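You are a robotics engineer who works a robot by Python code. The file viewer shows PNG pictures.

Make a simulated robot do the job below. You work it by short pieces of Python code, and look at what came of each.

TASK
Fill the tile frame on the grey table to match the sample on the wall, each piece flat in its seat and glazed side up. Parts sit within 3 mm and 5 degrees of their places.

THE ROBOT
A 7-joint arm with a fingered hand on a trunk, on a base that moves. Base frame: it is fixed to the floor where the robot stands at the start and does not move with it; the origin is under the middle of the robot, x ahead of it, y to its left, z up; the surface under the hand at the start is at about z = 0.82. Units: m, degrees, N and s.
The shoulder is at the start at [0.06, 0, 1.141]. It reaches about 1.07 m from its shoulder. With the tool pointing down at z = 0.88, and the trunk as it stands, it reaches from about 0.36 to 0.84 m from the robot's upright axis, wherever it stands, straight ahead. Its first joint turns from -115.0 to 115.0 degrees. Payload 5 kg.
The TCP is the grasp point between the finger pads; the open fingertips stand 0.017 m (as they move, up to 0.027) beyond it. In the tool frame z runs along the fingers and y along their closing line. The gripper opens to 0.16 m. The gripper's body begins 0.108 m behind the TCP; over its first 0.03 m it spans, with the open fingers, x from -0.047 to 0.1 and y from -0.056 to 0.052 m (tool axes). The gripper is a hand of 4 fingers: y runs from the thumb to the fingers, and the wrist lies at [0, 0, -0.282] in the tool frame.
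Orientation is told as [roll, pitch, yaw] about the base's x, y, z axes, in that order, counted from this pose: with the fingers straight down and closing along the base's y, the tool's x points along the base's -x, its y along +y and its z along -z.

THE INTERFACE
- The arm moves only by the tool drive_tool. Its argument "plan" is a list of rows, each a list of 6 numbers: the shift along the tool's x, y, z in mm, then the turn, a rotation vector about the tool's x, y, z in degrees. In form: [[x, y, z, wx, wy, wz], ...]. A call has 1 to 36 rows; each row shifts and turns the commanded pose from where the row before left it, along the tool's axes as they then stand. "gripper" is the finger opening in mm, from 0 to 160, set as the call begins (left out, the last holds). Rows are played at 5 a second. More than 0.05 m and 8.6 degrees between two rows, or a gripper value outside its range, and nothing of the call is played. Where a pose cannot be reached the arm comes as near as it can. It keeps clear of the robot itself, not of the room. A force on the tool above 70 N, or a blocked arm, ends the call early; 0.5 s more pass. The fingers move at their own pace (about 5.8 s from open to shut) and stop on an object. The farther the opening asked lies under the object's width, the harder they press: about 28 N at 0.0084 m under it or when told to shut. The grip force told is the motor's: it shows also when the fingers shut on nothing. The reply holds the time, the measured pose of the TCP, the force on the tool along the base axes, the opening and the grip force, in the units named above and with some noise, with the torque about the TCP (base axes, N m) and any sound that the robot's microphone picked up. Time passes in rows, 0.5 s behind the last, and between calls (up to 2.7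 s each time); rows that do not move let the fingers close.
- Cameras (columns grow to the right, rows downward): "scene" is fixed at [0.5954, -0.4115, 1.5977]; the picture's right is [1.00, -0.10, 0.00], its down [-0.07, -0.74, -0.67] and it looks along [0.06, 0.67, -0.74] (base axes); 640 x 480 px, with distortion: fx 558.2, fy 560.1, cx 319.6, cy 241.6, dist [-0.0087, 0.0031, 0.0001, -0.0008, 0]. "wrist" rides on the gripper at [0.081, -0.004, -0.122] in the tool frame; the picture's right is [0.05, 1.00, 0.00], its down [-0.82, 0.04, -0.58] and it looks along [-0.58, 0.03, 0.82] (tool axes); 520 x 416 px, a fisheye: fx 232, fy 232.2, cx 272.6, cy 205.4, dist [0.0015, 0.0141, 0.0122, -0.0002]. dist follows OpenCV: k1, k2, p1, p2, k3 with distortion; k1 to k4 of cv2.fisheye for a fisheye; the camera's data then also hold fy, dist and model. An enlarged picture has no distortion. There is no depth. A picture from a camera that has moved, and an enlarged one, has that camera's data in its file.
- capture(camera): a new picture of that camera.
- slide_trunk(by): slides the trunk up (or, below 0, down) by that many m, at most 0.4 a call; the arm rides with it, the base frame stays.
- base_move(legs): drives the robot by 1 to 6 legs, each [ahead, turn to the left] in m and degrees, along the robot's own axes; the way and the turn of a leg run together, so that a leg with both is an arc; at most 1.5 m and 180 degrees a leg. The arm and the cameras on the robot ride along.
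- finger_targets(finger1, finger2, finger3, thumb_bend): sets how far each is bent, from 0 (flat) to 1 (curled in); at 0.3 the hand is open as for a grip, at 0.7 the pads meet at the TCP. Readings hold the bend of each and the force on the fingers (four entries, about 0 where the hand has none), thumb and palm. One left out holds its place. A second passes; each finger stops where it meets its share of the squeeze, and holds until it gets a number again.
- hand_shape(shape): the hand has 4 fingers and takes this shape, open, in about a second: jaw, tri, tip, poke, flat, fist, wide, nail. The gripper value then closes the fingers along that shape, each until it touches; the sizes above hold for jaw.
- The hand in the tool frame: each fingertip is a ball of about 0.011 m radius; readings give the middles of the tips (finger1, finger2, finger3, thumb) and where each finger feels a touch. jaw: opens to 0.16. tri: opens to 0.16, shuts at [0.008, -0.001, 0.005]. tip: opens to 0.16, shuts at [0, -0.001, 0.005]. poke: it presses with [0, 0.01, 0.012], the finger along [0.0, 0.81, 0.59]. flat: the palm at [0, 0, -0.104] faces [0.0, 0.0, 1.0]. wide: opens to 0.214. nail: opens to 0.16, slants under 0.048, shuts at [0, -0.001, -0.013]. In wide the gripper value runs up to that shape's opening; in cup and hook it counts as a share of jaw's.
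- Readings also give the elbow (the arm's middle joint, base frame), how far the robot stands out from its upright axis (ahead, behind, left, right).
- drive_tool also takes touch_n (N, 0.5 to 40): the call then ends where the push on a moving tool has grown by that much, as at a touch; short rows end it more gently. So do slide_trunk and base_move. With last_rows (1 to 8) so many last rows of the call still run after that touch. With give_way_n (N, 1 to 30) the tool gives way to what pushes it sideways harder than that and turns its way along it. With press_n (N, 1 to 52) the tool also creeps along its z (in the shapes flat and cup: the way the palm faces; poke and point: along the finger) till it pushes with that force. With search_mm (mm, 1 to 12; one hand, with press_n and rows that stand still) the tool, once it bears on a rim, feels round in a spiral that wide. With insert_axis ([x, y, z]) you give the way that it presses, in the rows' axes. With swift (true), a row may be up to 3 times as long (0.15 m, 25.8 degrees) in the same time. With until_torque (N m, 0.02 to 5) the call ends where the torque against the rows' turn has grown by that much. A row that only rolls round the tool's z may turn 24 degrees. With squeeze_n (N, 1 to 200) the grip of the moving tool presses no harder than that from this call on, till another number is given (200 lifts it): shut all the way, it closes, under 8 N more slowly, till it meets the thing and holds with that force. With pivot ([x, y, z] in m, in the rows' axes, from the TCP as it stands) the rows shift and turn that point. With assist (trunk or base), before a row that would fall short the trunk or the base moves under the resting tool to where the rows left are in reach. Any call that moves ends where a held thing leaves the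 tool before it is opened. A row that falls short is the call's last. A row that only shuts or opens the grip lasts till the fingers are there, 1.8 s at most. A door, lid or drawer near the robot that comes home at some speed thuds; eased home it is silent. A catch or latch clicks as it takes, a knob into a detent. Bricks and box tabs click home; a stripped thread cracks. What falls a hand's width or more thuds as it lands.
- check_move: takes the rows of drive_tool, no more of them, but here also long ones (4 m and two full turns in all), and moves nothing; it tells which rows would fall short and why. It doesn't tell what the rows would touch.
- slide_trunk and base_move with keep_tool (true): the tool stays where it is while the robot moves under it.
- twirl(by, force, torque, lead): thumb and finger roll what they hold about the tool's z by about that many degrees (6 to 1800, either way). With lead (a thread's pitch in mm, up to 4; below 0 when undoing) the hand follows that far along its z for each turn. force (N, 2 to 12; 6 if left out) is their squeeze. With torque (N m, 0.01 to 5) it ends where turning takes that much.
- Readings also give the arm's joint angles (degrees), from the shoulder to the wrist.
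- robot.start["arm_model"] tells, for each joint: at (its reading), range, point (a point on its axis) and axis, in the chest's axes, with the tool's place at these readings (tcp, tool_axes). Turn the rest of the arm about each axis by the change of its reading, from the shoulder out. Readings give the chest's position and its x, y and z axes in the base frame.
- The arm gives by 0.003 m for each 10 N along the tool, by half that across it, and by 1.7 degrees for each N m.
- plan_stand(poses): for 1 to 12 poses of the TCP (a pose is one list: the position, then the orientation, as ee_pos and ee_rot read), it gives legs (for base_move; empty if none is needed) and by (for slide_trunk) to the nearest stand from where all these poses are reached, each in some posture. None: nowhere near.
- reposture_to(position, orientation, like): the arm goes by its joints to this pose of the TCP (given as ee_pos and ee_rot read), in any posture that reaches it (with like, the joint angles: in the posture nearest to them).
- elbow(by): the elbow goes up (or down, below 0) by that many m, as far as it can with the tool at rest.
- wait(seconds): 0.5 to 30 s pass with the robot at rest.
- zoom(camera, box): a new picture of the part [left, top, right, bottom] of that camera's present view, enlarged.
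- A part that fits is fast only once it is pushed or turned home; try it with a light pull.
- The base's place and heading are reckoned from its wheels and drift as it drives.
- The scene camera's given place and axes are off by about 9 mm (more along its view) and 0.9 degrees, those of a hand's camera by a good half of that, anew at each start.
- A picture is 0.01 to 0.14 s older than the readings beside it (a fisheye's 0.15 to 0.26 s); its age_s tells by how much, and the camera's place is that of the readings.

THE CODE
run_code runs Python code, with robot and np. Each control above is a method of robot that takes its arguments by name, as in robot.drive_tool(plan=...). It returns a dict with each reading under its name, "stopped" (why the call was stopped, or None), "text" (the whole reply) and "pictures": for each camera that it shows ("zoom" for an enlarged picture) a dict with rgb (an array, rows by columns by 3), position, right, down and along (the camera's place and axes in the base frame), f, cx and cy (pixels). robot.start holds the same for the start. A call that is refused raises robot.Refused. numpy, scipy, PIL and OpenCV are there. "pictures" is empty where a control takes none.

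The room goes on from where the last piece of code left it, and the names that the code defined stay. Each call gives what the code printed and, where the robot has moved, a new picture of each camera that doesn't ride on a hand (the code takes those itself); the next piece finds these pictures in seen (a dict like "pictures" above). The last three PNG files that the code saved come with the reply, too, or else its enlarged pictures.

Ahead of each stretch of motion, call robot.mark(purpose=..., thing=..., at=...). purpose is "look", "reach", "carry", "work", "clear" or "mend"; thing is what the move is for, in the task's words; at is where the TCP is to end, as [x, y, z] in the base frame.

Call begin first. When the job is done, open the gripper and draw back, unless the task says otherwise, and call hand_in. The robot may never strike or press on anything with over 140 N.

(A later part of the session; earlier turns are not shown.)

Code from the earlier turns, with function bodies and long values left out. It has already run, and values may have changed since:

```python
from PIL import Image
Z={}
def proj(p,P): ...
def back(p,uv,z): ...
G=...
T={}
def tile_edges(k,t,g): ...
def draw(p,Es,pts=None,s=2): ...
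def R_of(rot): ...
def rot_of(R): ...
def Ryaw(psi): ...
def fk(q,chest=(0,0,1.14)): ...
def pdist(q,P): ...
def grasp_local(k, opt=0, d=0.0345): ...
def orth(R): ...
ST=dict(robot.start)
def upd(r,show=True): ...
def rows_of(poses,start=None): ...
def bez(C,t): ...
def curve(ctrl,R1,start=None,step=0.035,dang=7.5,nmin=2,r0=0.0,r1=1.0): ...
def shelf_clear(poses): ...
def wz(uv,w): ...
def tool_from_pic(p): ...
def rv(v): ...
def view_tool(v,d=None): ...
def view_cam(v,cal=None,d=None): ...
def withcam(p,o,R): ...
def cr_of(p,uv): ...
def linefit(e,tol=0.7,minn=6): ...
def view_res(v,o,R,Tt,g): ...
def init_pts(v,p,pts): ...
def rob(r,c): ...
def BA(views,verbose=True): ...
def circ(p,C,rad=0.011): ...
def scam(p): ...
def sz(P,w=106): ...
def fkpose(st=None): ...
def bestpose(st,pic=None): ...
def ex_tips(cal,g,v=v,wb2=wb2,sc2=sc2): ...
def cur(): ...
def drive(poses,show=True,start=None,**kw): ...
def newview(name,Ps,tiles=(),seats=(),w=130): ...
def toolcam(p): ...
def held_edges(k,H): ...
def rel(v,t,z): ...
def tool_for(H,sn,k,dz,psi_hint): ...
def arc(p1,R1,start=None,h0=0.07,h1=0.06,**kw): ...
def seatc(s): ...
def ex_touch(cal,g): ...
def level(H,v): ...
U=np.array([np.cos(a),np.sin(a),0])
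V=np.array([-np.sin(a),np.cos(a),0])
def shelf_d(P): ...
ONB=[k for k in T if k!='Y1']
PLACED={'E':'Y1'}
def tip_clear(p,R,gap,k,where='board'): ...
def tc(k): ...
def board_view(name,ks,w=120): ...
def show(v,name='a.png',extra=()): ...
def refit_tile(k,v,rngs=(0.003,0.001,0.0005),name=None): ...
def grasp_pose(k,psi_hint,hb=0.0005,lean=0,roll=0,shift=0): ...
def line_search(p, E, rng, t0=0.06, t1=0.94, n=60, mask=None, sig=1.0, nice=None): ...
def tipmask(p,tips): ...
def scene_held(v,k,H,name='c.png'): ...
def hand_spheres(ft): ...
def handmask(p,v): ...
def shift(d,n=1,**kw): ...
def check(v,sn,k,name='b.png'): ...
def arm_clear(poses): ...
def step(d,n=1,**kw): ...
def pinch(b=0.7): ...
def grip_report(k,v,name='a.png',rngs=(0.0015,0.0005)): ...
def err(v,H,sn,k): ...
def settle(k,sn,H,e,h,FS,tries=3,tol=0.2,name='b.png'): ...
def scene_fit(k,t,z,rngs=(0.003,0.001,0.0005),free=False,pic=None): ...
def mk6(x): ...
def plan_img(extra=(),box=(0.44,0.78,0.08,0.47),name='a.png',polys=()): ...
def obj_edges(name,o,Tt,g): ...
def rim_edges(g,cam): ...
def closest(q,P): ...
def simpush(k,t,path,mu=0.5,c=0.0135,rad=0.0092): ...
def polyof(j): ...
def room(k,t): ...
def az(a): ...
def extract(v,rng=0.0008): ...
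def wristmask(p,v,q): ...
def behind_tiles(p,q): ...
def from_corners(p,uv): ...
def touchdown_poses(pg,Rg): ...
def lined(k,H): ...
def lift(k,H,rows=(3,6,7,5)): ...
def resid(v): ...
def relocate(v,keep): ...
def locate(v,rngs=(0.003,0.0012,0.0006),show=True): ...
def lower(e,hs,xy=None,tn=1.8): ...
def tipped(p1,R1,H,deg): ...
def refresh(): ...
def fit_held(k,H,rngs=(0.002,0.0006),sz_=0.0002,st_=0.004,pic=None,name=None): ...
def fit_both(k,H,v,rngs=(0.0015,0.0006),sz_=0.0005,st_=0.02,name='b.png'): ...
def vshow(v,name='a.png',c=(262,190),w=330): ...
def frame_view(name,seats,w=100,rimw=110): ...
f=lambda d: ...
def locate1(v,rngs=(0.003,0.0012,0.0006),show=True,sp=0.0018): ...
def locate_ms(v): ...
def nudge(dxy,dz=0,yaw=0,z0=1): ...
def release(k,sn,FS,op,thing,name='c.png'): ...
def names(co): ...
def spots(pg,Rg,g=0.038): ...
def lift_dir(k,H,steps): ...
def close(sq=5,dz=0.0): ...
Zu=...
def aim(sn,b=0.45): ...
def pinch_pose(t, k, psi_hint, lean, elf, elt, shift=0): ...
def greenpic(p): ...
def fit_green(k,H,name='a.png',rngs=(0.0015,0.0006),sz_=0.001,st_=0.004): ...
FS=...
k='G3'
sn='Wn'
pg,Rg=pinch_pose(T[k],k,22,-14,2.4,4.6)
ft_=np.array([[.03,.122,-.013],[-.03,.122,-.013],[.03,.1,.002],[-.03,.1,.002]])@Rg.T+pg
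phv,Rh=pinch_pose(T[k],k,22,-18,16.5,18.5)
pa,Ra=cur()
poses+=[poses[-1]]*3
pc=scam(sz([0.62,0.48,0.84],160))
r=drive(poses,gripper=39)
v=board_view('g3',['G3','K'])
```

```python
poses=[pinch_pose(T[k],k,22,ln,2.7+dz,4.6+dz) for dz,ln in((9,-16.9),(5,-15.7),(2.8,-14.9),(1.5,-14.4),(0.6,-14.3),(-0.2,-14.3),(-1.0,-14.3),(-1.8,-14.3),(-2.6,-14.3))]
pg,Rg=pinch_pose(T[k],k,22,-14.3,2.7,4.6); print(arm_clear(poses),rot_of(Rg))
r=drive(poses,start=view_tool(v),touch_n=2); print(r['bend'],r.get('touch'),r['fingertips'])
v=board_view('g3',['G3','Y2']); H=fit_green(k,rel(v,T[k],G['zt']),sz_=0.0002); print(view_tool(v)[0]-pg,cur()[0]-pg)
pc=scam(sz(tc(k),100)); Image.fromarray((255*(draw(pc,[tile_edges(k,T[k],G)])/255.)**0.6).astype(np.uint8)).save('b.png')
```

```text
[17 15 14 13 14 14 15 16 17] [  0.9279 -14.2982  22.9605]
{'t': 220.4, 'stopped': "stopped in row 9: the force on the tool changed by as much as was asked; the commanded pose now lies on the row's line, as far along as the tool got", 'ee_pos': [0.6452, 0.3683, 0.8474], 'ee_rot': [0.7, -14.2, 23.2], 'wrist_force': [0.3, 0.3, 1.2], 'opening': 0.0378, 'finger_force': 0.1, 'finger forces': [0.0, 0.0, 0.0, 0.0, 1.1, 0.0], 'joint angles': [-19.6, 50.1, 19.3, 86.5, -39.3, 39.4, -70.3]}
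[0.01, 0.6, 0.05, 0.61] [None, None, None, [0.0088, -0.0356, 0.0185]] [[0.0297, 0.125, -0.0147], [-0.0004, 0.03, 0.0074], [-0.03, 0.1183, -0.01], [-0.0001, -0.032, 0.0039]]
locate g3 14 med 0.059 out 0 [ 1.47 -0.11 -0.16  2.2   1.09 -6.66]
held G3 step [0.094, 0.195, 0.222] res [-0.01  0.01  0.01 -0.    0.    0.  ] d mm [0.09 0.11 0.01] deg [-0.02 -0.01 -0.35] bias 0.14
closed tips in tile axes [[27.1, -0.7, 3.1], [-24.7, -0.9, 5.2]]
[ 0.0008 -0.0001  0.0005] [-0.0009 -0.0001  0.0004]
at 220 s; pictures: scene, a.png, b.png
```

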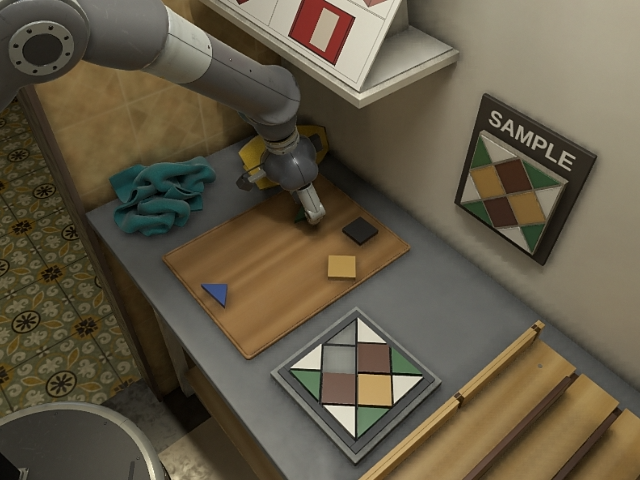

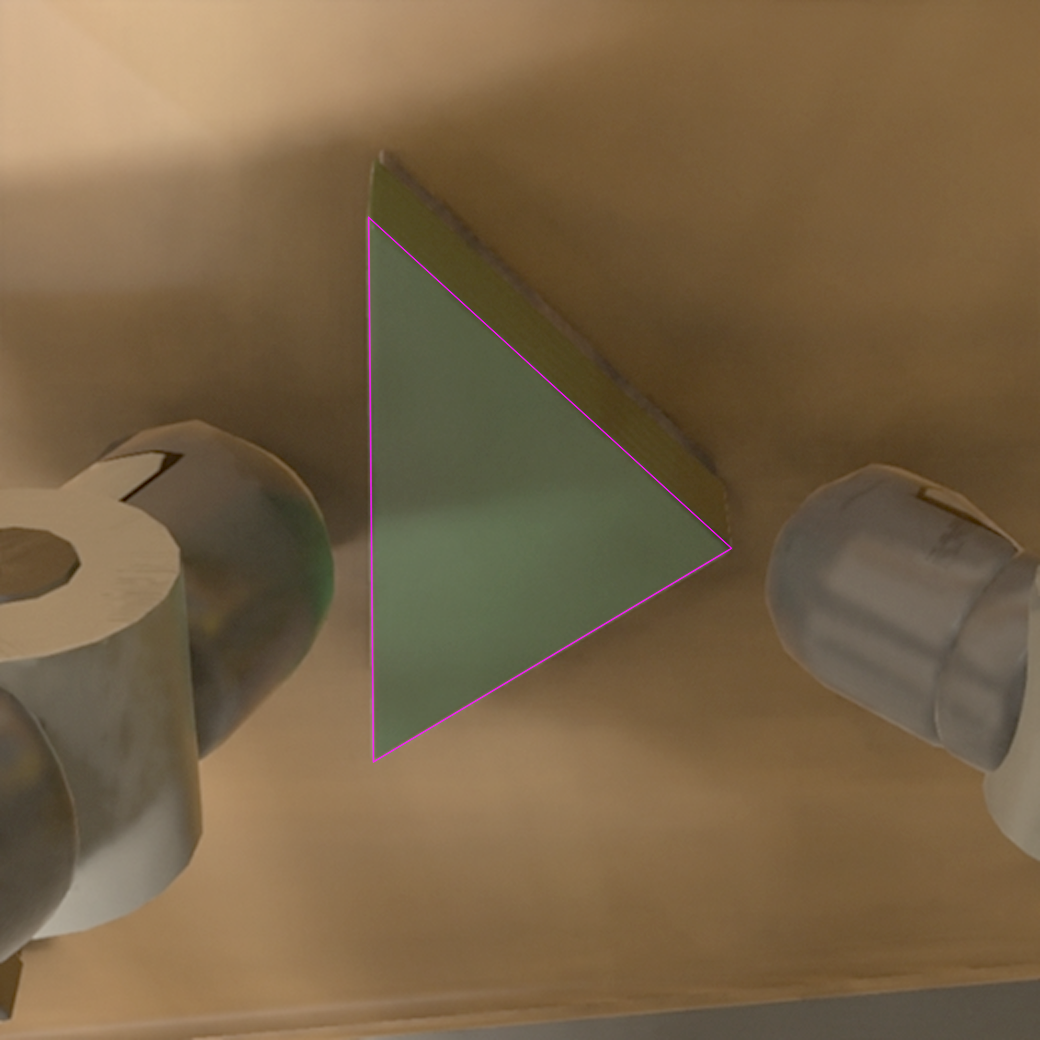

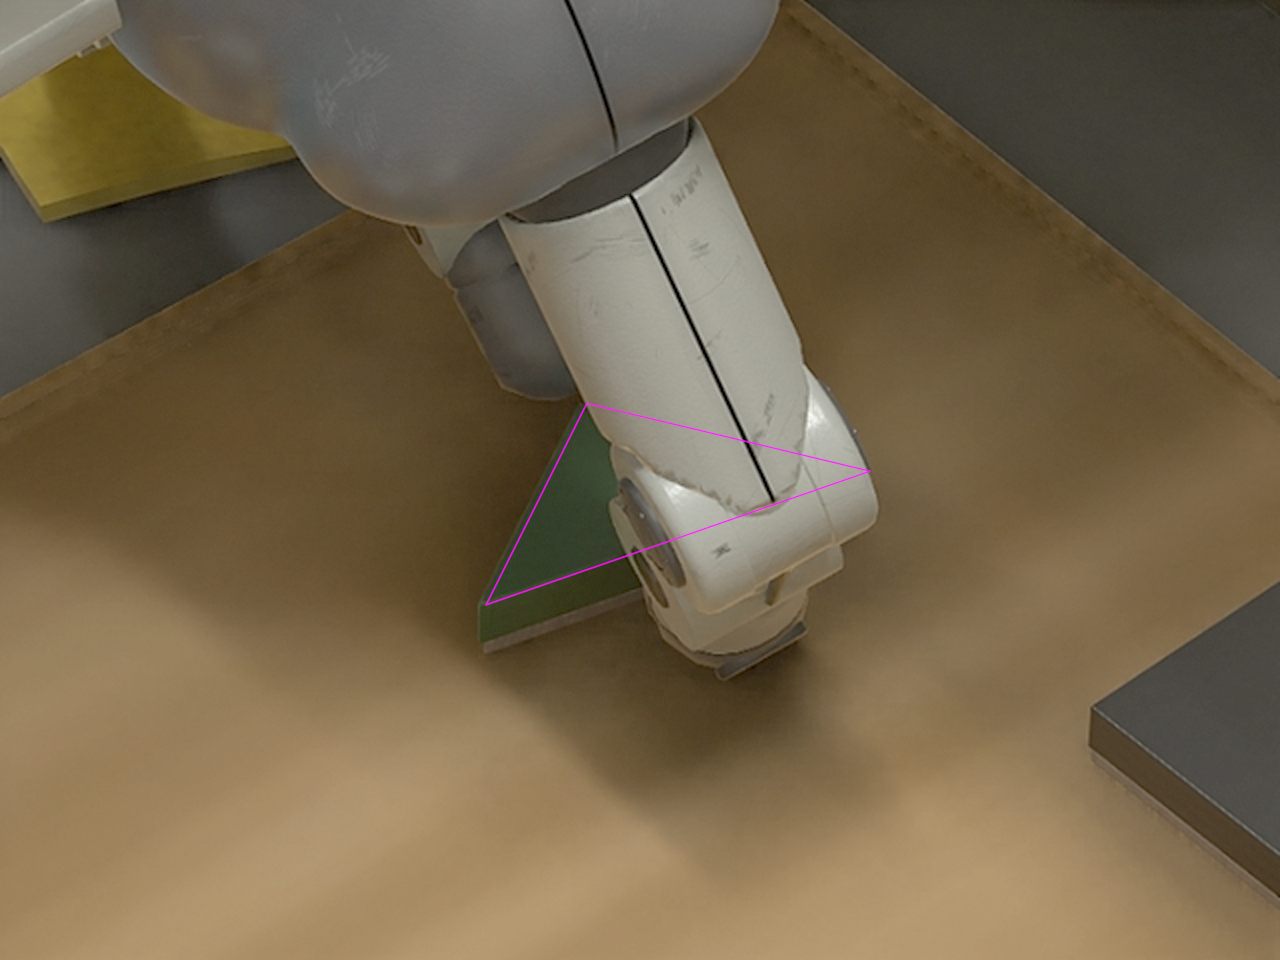

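```python
d_=cur()[1].T@(az(202)*0.6+np.array([0,0,-0.6]))
r=upd(robot.drive_tool(plan=[[*map(float,d_),0,0,0],[0]*6,[0]*6],gripper=0,squeeze_n=5)); print(r['bend'],r['fingertips'],r.get('touch'),r.get('mean force'))
H=fit_green(k,H,sz_=0.0004); print(lined(k,H),cur()[0]-pg)
```

```text
{'t': 222.1, 'stopped': None, 'ee_pos': [0.6443, 0.3661, 0.8455], 'ee_rot': [0.7, -14.2, 23.2], 'wrist_force': [-0.2, -0.1, 0.9], 'opening': 0.0283, 'finger_force': 4.8, 'finger forces': [0.1, 4.2, 0.0, 0.1, 5.8, 0.1], 'joint angles': [-19.6, 50.0, 19.3, 86.7, -39.3, 39.2, -70.1]}
[0.15, 0.63, 0.15, 0.63] [[0.0299, 0.1072, -0.0006], [-0.0002, 0.0236, 0.0065], [-0.0295, 0.1093, -0.0022], [0.0001, -0.0274, 0.0037]] [None, [0.0018, 0.0163, 0.0078], None, [0.0033, -0.0198, 0.0106]] [0.68, -0.5, 1.63]
held G3 step [0.094, 0.168, 0.223] res [ 0.01 -0.    0.01  0.   -0.01  0.01] d mm [-0.57 -0.    0.06] deg [ 0.01 -0.01  0.65] bias 0.17
closed tips in tile axes [[27.7, -1.0, 3.1], [-24.2, -0.6, 5.1]]
(np.float64(-1.0435253164227434), np.float64(4.911330792617194)) [-0.0016 -0.0006  0.0001]
at 222 s; pictures: scene, a.png
```

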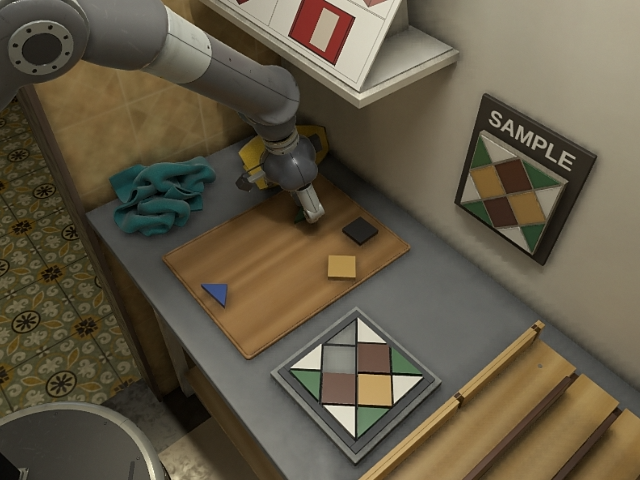

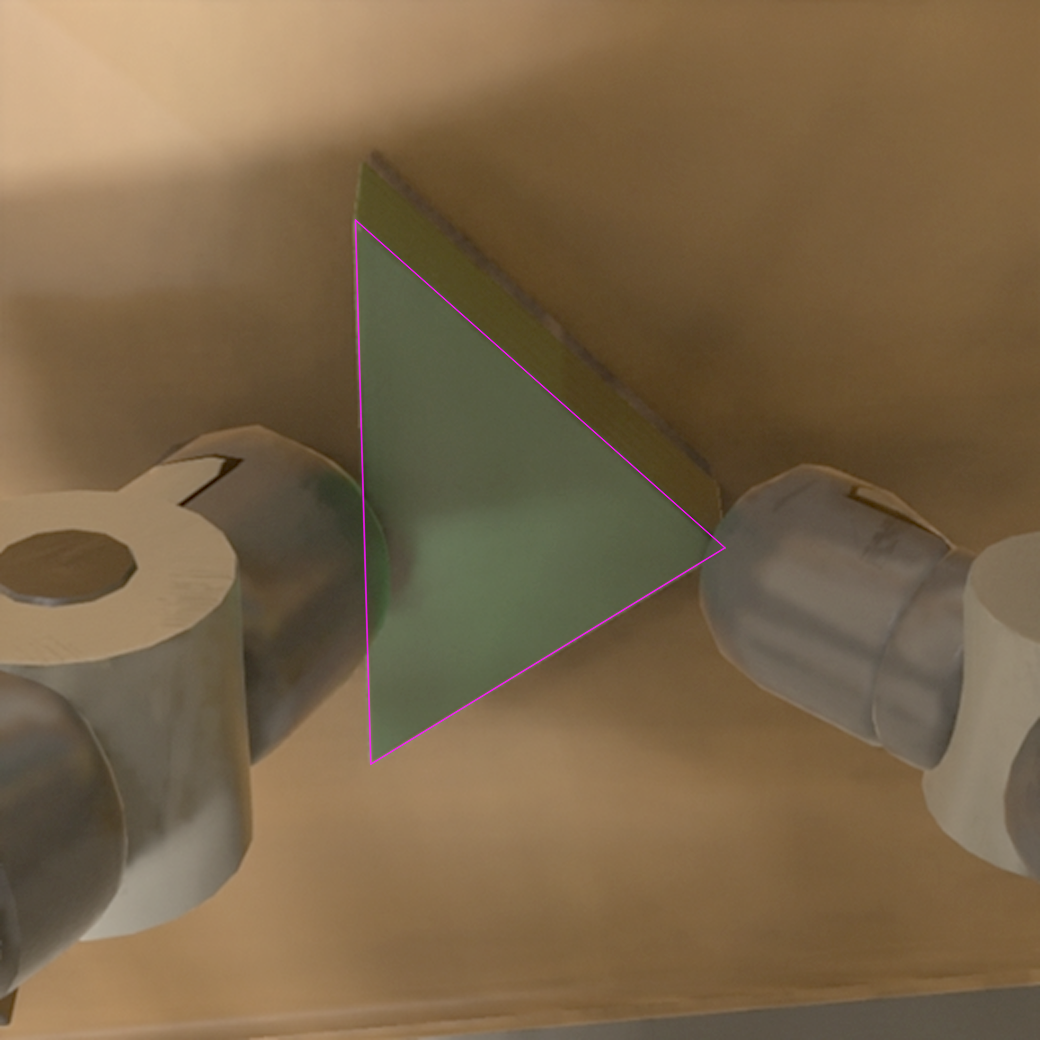

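```python
q_=back(scam(Z['board']),np.array([[243,217],[150,297],[305,65],[247,130],[520,118]])/2,0.821); print(np.round(np.c_[q_@U,q_@V],3).tolist())
p1,R1=tool_for(H,sn,k,0.015,-142); print(p1,rot_of(R1))
robot.mark(purpose='carry',thing='green triangle tile',at=p1.tolist())
steps=[-U*0.7+Zu*1.5,-U*3+Zu*1.2,-U*7+Zu*0.3,-U*11,-U*13,-U*13,-U*13,-U*11,-U*7,-U*3]
Rr=cur()[1]; r=upd(robot.drive_tool(plan=[[*map(float,Rr.T@d),0,0,0] for d in steps])); print(r['bend'],r.get('touch'),r['fingertips'])
H2=fit_green(k,H,'b.png',sz_=0.0004,st_=0.01); print(cur()[0]-pg,cur()[0]@U)
```

```text
[[0.586, 0.075], [0.533, 0.058], [0.658, 0.14], [0.615, 0.119], [0.712, 0.053]]
[0.6952 0.0688 0.8708] [   0.7607  -14.0771 -142.104 ]
{'t': 224.5, 'stopped': None, 'ee_pos': [0.5769, 0.3207, 0.8507], 'ee_rot': [0.7, -14.3, 23.3], 'wrist_force': [0.9, 0.8, 3.9], 'opening': 0.0258, 'finger_force': 5.0, 'finger forces': [0.0, 3.2, 0.1, 0.0, 3.6, 0.0], 'joint angles': [-18.4, 40.4, 17.9, 104.7, -38.7, 28.8, -62.6]}
[0.16, 0.65, 0.22, 0.64] [None, [0.0021, 0.0135, 0.0073], None, [0.0036, -0.0197, 0.0127]] [[0.0297, 0.1067, 0.0007], [0.0004, 0.0214, 0.0057], [-0.0303, 0.1001, 0.0026], [-0.0004, -0.0229, 0.0028]]
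held G3 step [0.061, 0.02, 0.475] res [ 0.02 -0.01  0.01  0.   -0.03  0.03] d mm [0.16 2.75 0.05] deg [ 0.22 -0.11  0.28] bias 0.2
closed tips in tile axes [[27.5, -3.9, 3.0], [-24.3, -3.2, 5.1]]
[-0.0687 -0.0463  0.0053] 0.6563212648836237
at 225 s; pictures: scene, b.png
```

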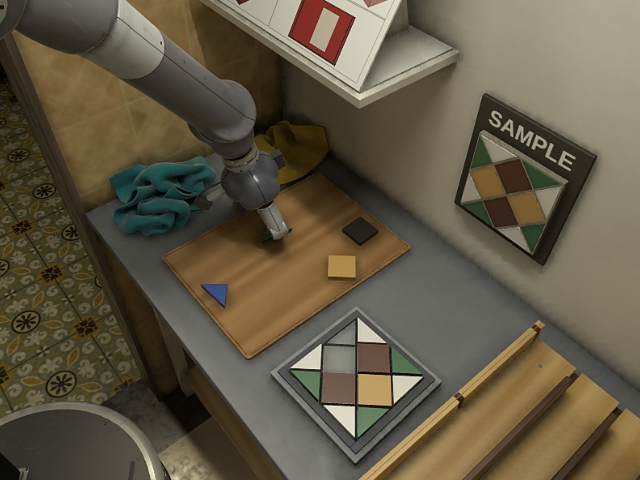

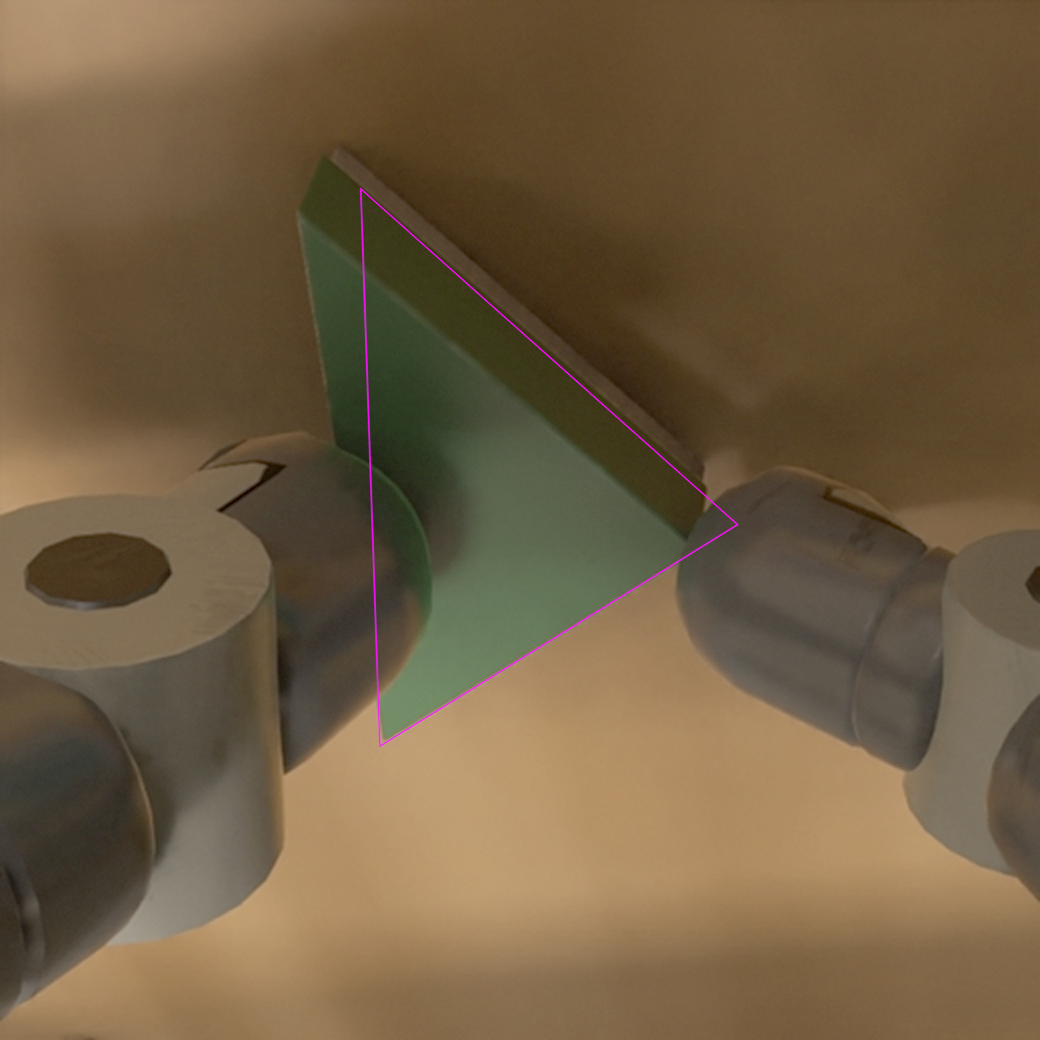

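```python
robot.mark(purpose='mend',thing='green triangle tile',at=(cur()[0]-[0,0,0.006]).tolist())
r=upd(robot.drive_tool(plan=[[0]*6],gripper=41)); print(r['bend'],r.get('touch'),r['fingertips'])
v=board_view('g3',['Y2','K']); o,Rc=view_cam(v); fc=withcam(v['full'],o,Rc); pz=withcam(wz(proj(fc,cur()[0]-[0,0,0.014])[0],130),o,Rc)
Image.fromarray((255*(draw(pz,[])/255.)**0.6).astype(np.uint8)).save('a.png')
```

```text
{'t': 226.3, 'stopped': None, 'ee_pos': [0.577, 0.3207, 0.8507], 'ee_rot': [0.7, -14.3, 23.3], 'wrist_force': [0.6, 0.2, 0.1], 'opening': 0.0417, 'finger_force': 0.0, 'finger forces': [0.0, 0.0, 0.0, 0.0, 0.0, 0.0], 'joint angles': [-18.4, 40.4, 17.9, 104.7, -38.7, 28.8, -62.6]}
[0.04, 0.6, 0.02, 0.6] None [[0.0298, 0.1196, -0.0115], [0.0005, 0.0306, 0.0055], [-0.0299, 0.1232, -0.0131], [0.0003, -0.0322, 0.0041]]
locate g3 8 med 0.047 out 2 [-0.5   0.09 -0.12 -0.96  1.29  0.21]
at 226 s; pictures: scene, a.png
```

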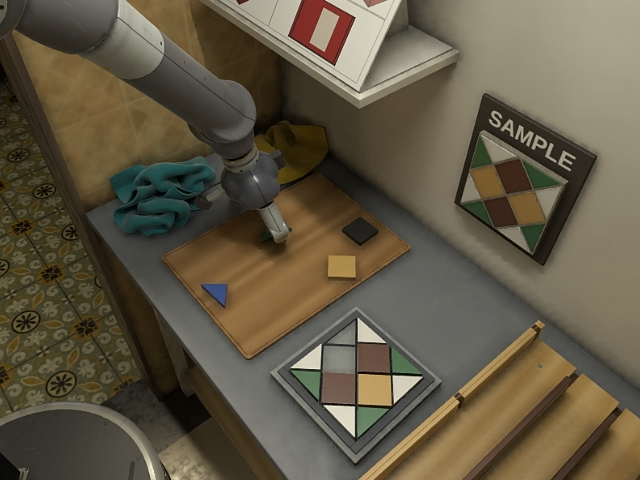

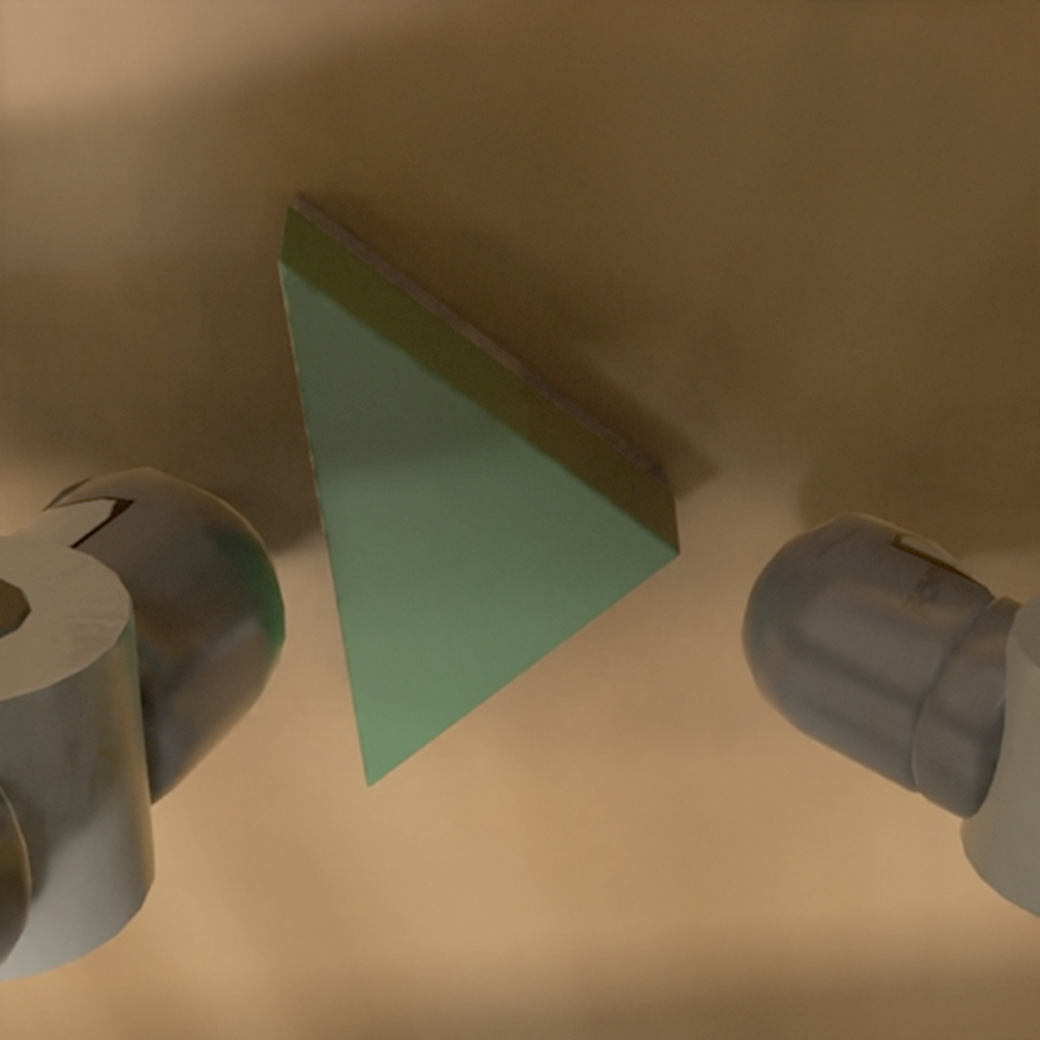

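```python
T[k]=from_corners(pz,np.array([[679,552],[278,262],[369,787]])/2)
H=fit_green(k,rel(v,T[k],G['zt']),sz_=0.0002,st_=0.002,name='b.png')
def setT(k,v,H):
    p,R=view_tool(v); c=p+R@H[0]; Rt=R@H[1]; T[k]=np.array([c[0],c[1],np.arctan2(Rt[1,0],Rt[0,0])]); print(T[k][:2],np.degrees(T[k][2]))
setT(k,v,H)
pg,Rg,gap=grasp_pose(k,25,roll=-0.5); pa,Ra=view_tool(v); print(rot_of(Rg),pg@U,pa-pg)
poses=curve([pg+[0,0,0.004]],Rg,start=(pa,Ra),dang=4); poses+=[poses[-1]]*2; print(len(poses),arm_clear(poses))
if arm_clear(poses).min()>=12:
    r=drive(poses,start=(pa,Ra)); print(r.get('touch'))
    v=board_view('g3',['G3','Y2']); H=fit_green(k,rel(v,T[k],G['zt']),sz_=0.0002); print(view_tool(v)[0]-pg,cur()[0]-pg)
```

```text
held G3 step [0.078, 0.237, 0.411] res [ 0.    0.01 -0.01  0.02  0.03 -0.02] d mm [-0.   -0.11  0.02] deg [-0.02  0.01 -0.28] bias 0.21
closed tips in tile axes [[28.8, -2.2, 7.8], [-22.7, 3.2, 9.9]]
[0.5798 0.3176] 118.7280489442697
[ 0.5    0.    28.728] 0.6576942887862427 [-0.0021  0.0005  0.0062]
8 [68 56 42 29 18 13 13 13]
{'t': 228.1, 'stopped': None, 'ee_pos': [0.5797, 0.3201, 0.8481], 'ee_rot': [0.8, -0.2, 28.4], 'wrist_force': [-0.2, -0.6, -0.1], 'opening': 0.0417, 'finger_force': 0.0, 'finger forces': [0.0, 0.0, 0.0, 0.0, 0.0, 0.0], 'joint angles': [-14.3, 48.5, 24.2, 89.8, -38.2, 54.4, -85.2]}
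None
locate g3 12 med 0.08 out 0 [-0.75  1.03 -0.32 -0.38  0.91  0.1 ]
held G3 step [0.138, 0.16, 0.187] res [ 0.01 -0.01 -0.    0.01 -0.    0.  ] d mm [-0.02  0.1   0.01] deg [ 0.    0.   -0.12] bias 0.14
closed tips in tile axes [[28.0, 0.1, 4.0], [-23.8, 0.3, 6.0]]
[-0.0004  0.0001  0.0026] [ 0.0002 -0.0009  0.0029]
at 228 s; pictures: scene, b.png, a.png
```

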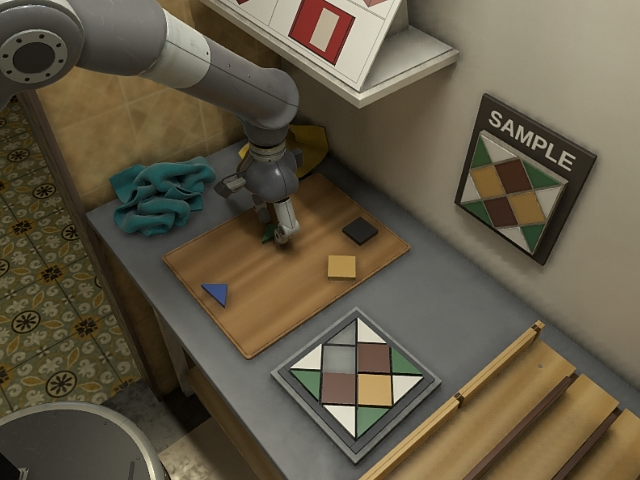

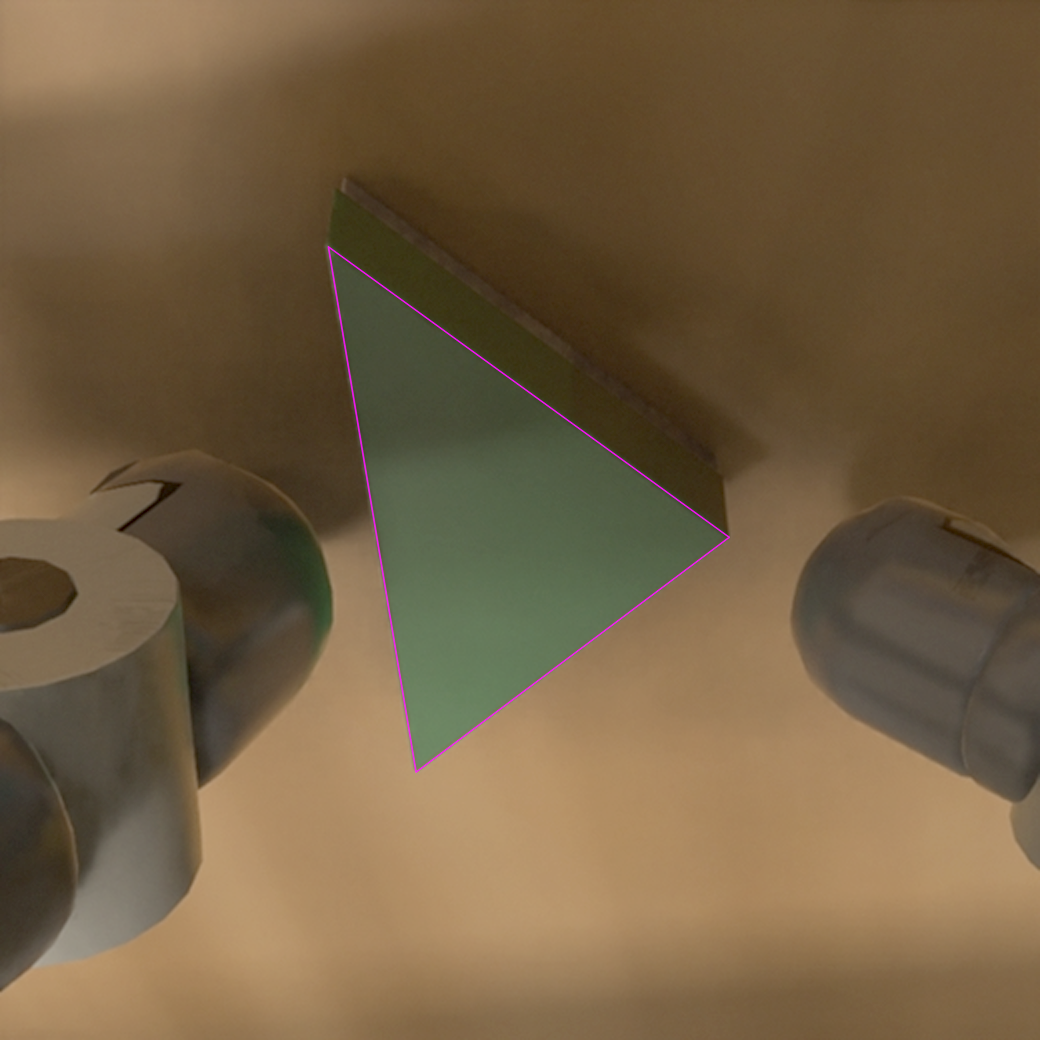

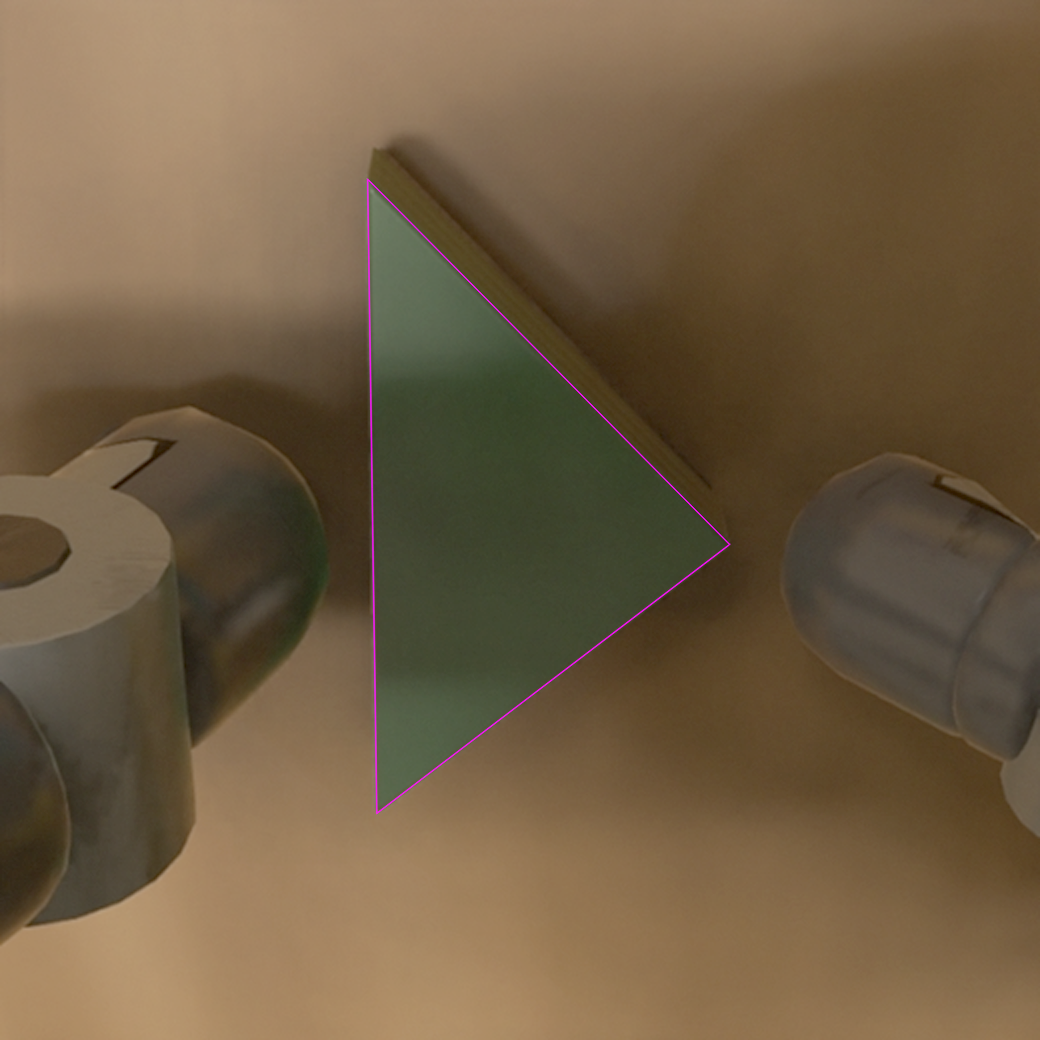

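```python
Rr=cur()[1]
r=upd(robot.drive_tool(plan=[[*map(float,Rr.T@[0,0,-z]),0,0,0] for z in(1.3,1.0,0.8,0.8,0.8,0.8)],touch_n=2,gripper=38)); print(r['bend'],r.get('touch'))
v=board_view('g3',['G3','Y2']); H=fit_green(k,rel(v,T[k],G['zt']),sz_=0.0002); lat,el=lined(k,H); print(lat,el)
if abs(lat)<0.8 and el<3.1:
    close(dz=0.4 if el>2.4 else 0); v=board_view('g3',['G3','Y2']); H=fit_green(k,rel(v,T[k],G['zt']),sz_=0.0002); print(lined(k,H))
    if 0.025<ST['opening']<0.031 and abs(lined(k,H)[0])<1.2 and lined(k,H)[1]<3.8:
        p1,R1=tool_for(H,sn,k,0.0135,-142)
        robot.mark(purpose='carry',thing='green triangle tile',at=p1.tolist())
        steps=[-U*2+Zu*3,-U*6+Zu*7,-U*8+Zu*7,-U*7+Zu*5]
        print(arm_clear([(cur()[0]+d/1000,cur()[1]) for d in np.cumsum(steps,0)]))
        Rr=cur()[1]; r=upd(robot.drive_tool(plan=[[*map(float,Rr.T@d),0,0,0] for d in steps])); print(r['bend'],r.get('touch'))
        H2=fit_green(k,H,'b.png',sz_=0.0004,st_=0.01)
```

```text
{'t': 229.3, 'stopped': "stopped in row 4: the force on the tool changed by as much as was asked; the commanded pose now lies on the row's line, as far along as the tool got", 'ee_pos': [0.5791, 0.3207, 0.8452], 'ee_rot': [0.7, -0.2, 28.4], 'wrist_force': [0.1, 0.0, 0.2], 'opening': 0.0376, 'finger_force': 0.0, 'finger forces': [0.0, 0.0, 0.0, 0.1, 1.0, 0.0], 'joint angles': [-14.5, 48.7, 24.1, 89.8, -38.3, 54.2, -85.0]}
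[0.01, 0.61, 0.02, 0.61] [None, None, None, [0.0033, -0.0351, 0.0194]]
locate g3 10 med 0.056 out 0 [-0.09  0.01  0.08  0.2   0.91 -1.4 ]
held G3 step [0.139, 0.158, 0.196] res [0.   0.   0.   0.01 0.   0.  ] d mm [-0.2   0.12  0.01] deg [-0.01  0.   -0.03] bias 0.16
closed tips in tile axes [[27.9, 0.2, 2.3], [-24.0, 0.4, 4.4]]
0.19584564629847717 4.3093759999165195
at 229 s; pictures: scene, a.png
```

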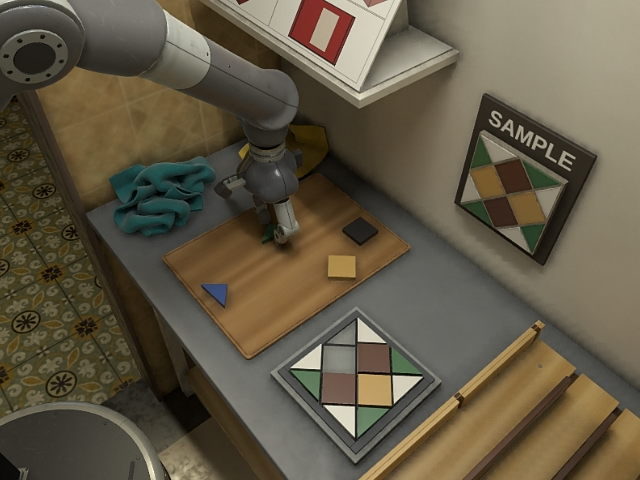

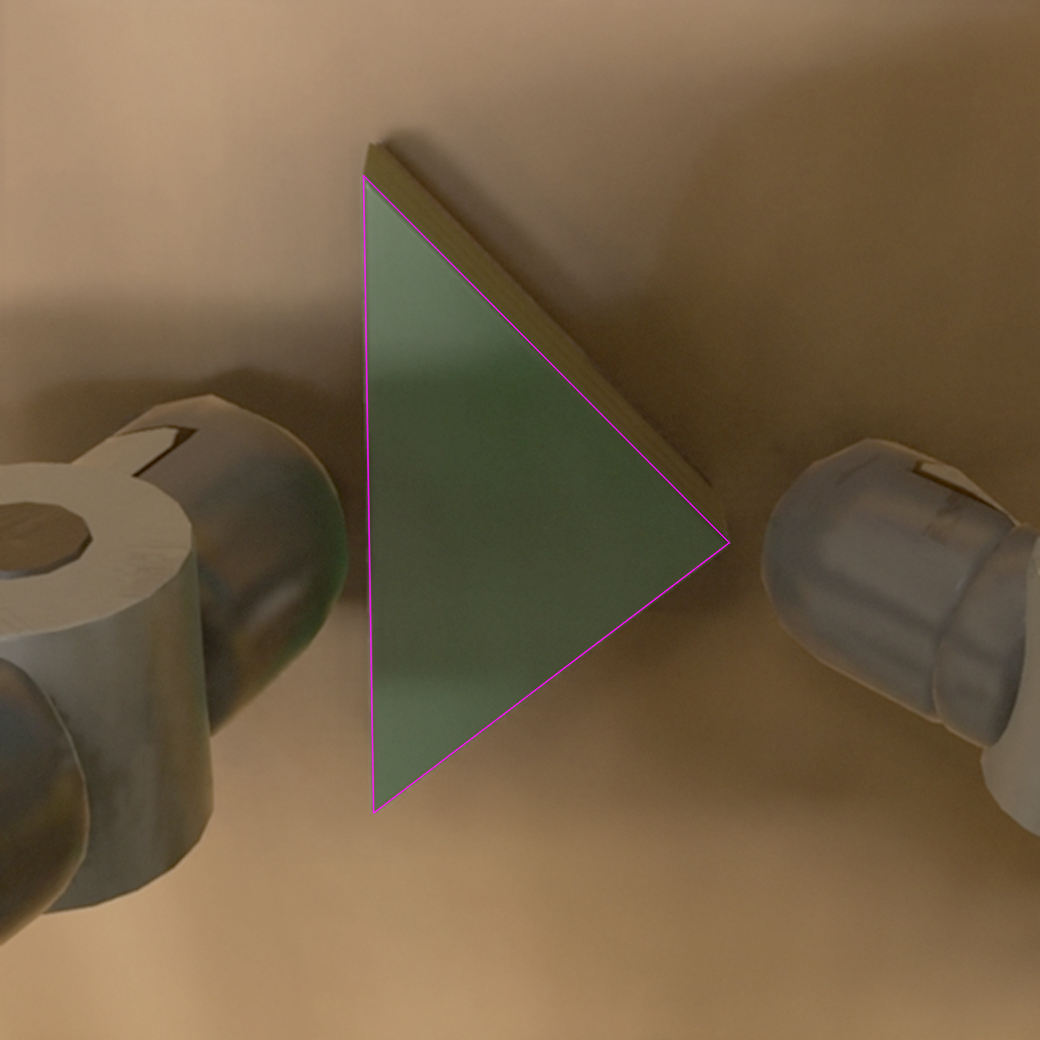

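```python
close(dz=0.5); v=board_view('g3',['G3','Y2']); H=fit_green(k,rel(v,T[k],G['zt']),sz_=0.0004); print(lined(k,H),H[0])
if 0.027<ST['opening']<0.031 and abs(lined(k,H)[0])<1.2 and ST['finger forces'][4]>ST['finger forces'][1]+0.5:
    p1,R1=tool_for(H,sn,k,0.0135,-142)
    robot.mark(purpose='carry',thing='green triangle tile',at=p1.tolist())
    steps=[-U*2+Zu*3,-U*6+Zu*7,-U*8+Zu*7-V*2,-U*7+Zu*5-V*4]
    print(arm_clear([(cur()[0]+d/1000,cur()[1]) for d in np.cumsum(steps,0)]))
    Rr=cur()[1]; r=upd(robot.drive_tool(plan=[[*map(float,Rr.T@d),0,0,0] for d in steps])); print(r['bend'],r.get('touch'))
    H2=fit_green(k,H,'b.png',sz_=0.0004,st_=0.01)
```

```text
{'t': 230.8, 'stopped': None, 'ee_pos': [0.5791, 0.3197, 0.8447], 'ee_rot': [0.7, -0.2, 28.5], 'wrist_force': [0.2, -0.4, 3.1], 'opening': 0.03, 'finger_force': 5.3, 'finger forces': [0.0, 4.0, 0.0, 0.1, 6.4, 0.0], 'joint angles': [-14.5, 48.8, 24.0, 89.6, -38.4, 54.2, -85.0]}
[0.17, 0.63, 0.14, 0.62] [[0.0292, 0.1067, -0.0021], [-0.0005, 0.0242, 0.0056], [-0.029, 0.1107, -0.0027], [-0.0009, -0.0286, 0.0037]] [None, [0.0014, 0.015, 0.0066], None, [0.0015, -0.0225, 0.0108]] [0.36, -0.9, 2.1]
locate g3 12 med 0.103 out 4 [-2.01  1.38  0.47 -0.99  0.03 -4.44]
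held G3 step [0.126, 0.145, 0.178] res [ 0.01  0.    0.02 -0.   -0.02  0.03] d mm [-0.16  0.08  0.1 ] deg [ 0.01 -0.03 -0.43] bias 0.24
closed tips in tile axes [[28.6, 0.2, 2.4], [-23.2, 0.3, 4.6]]
(np.float64(0.22939389841419827), np.float64(4.412628343396678)) [-0.0002 -0.0039  0.0084]
[16 16 19 24]
{'t': 232.1, 'stopped': None, 'ee_pos': [0.5637, 0.3011, 0.8659], 'ee_rot': [0.8, 0.2, 28.5], 'wrist_force': [-0.3, 0.2, -0.3], 'opening': 0.0299, 'finger_force': 4.3, 'finger forces': [0.1, 4.4, 0.0, 0.0, 4.3, 0.1], 'joint angles': [-12.3, 44.5, 25.0, 94.5, -37.4, 54.0, -85.7]}
[0.23, 0.63, 0.22, 0.62] [None, [0.0013, 0.0157, 0.0076], None, [0.0006, -0.017, 0.0069]]
held G3 step [0.12, 0.202, 0.253] res [0.   0.01 0.01 0.01 0.01 0.  ] d mm [0.17 0.08 0.1 ] deg [-0.19  0.02  0.02] bias 0.24
closed tips in tile axes [[28.5, 0.1, 2.3], [-23.4, 0.2, 4.5]]
at 232 s; pictures: scene, a.png, b.png
```

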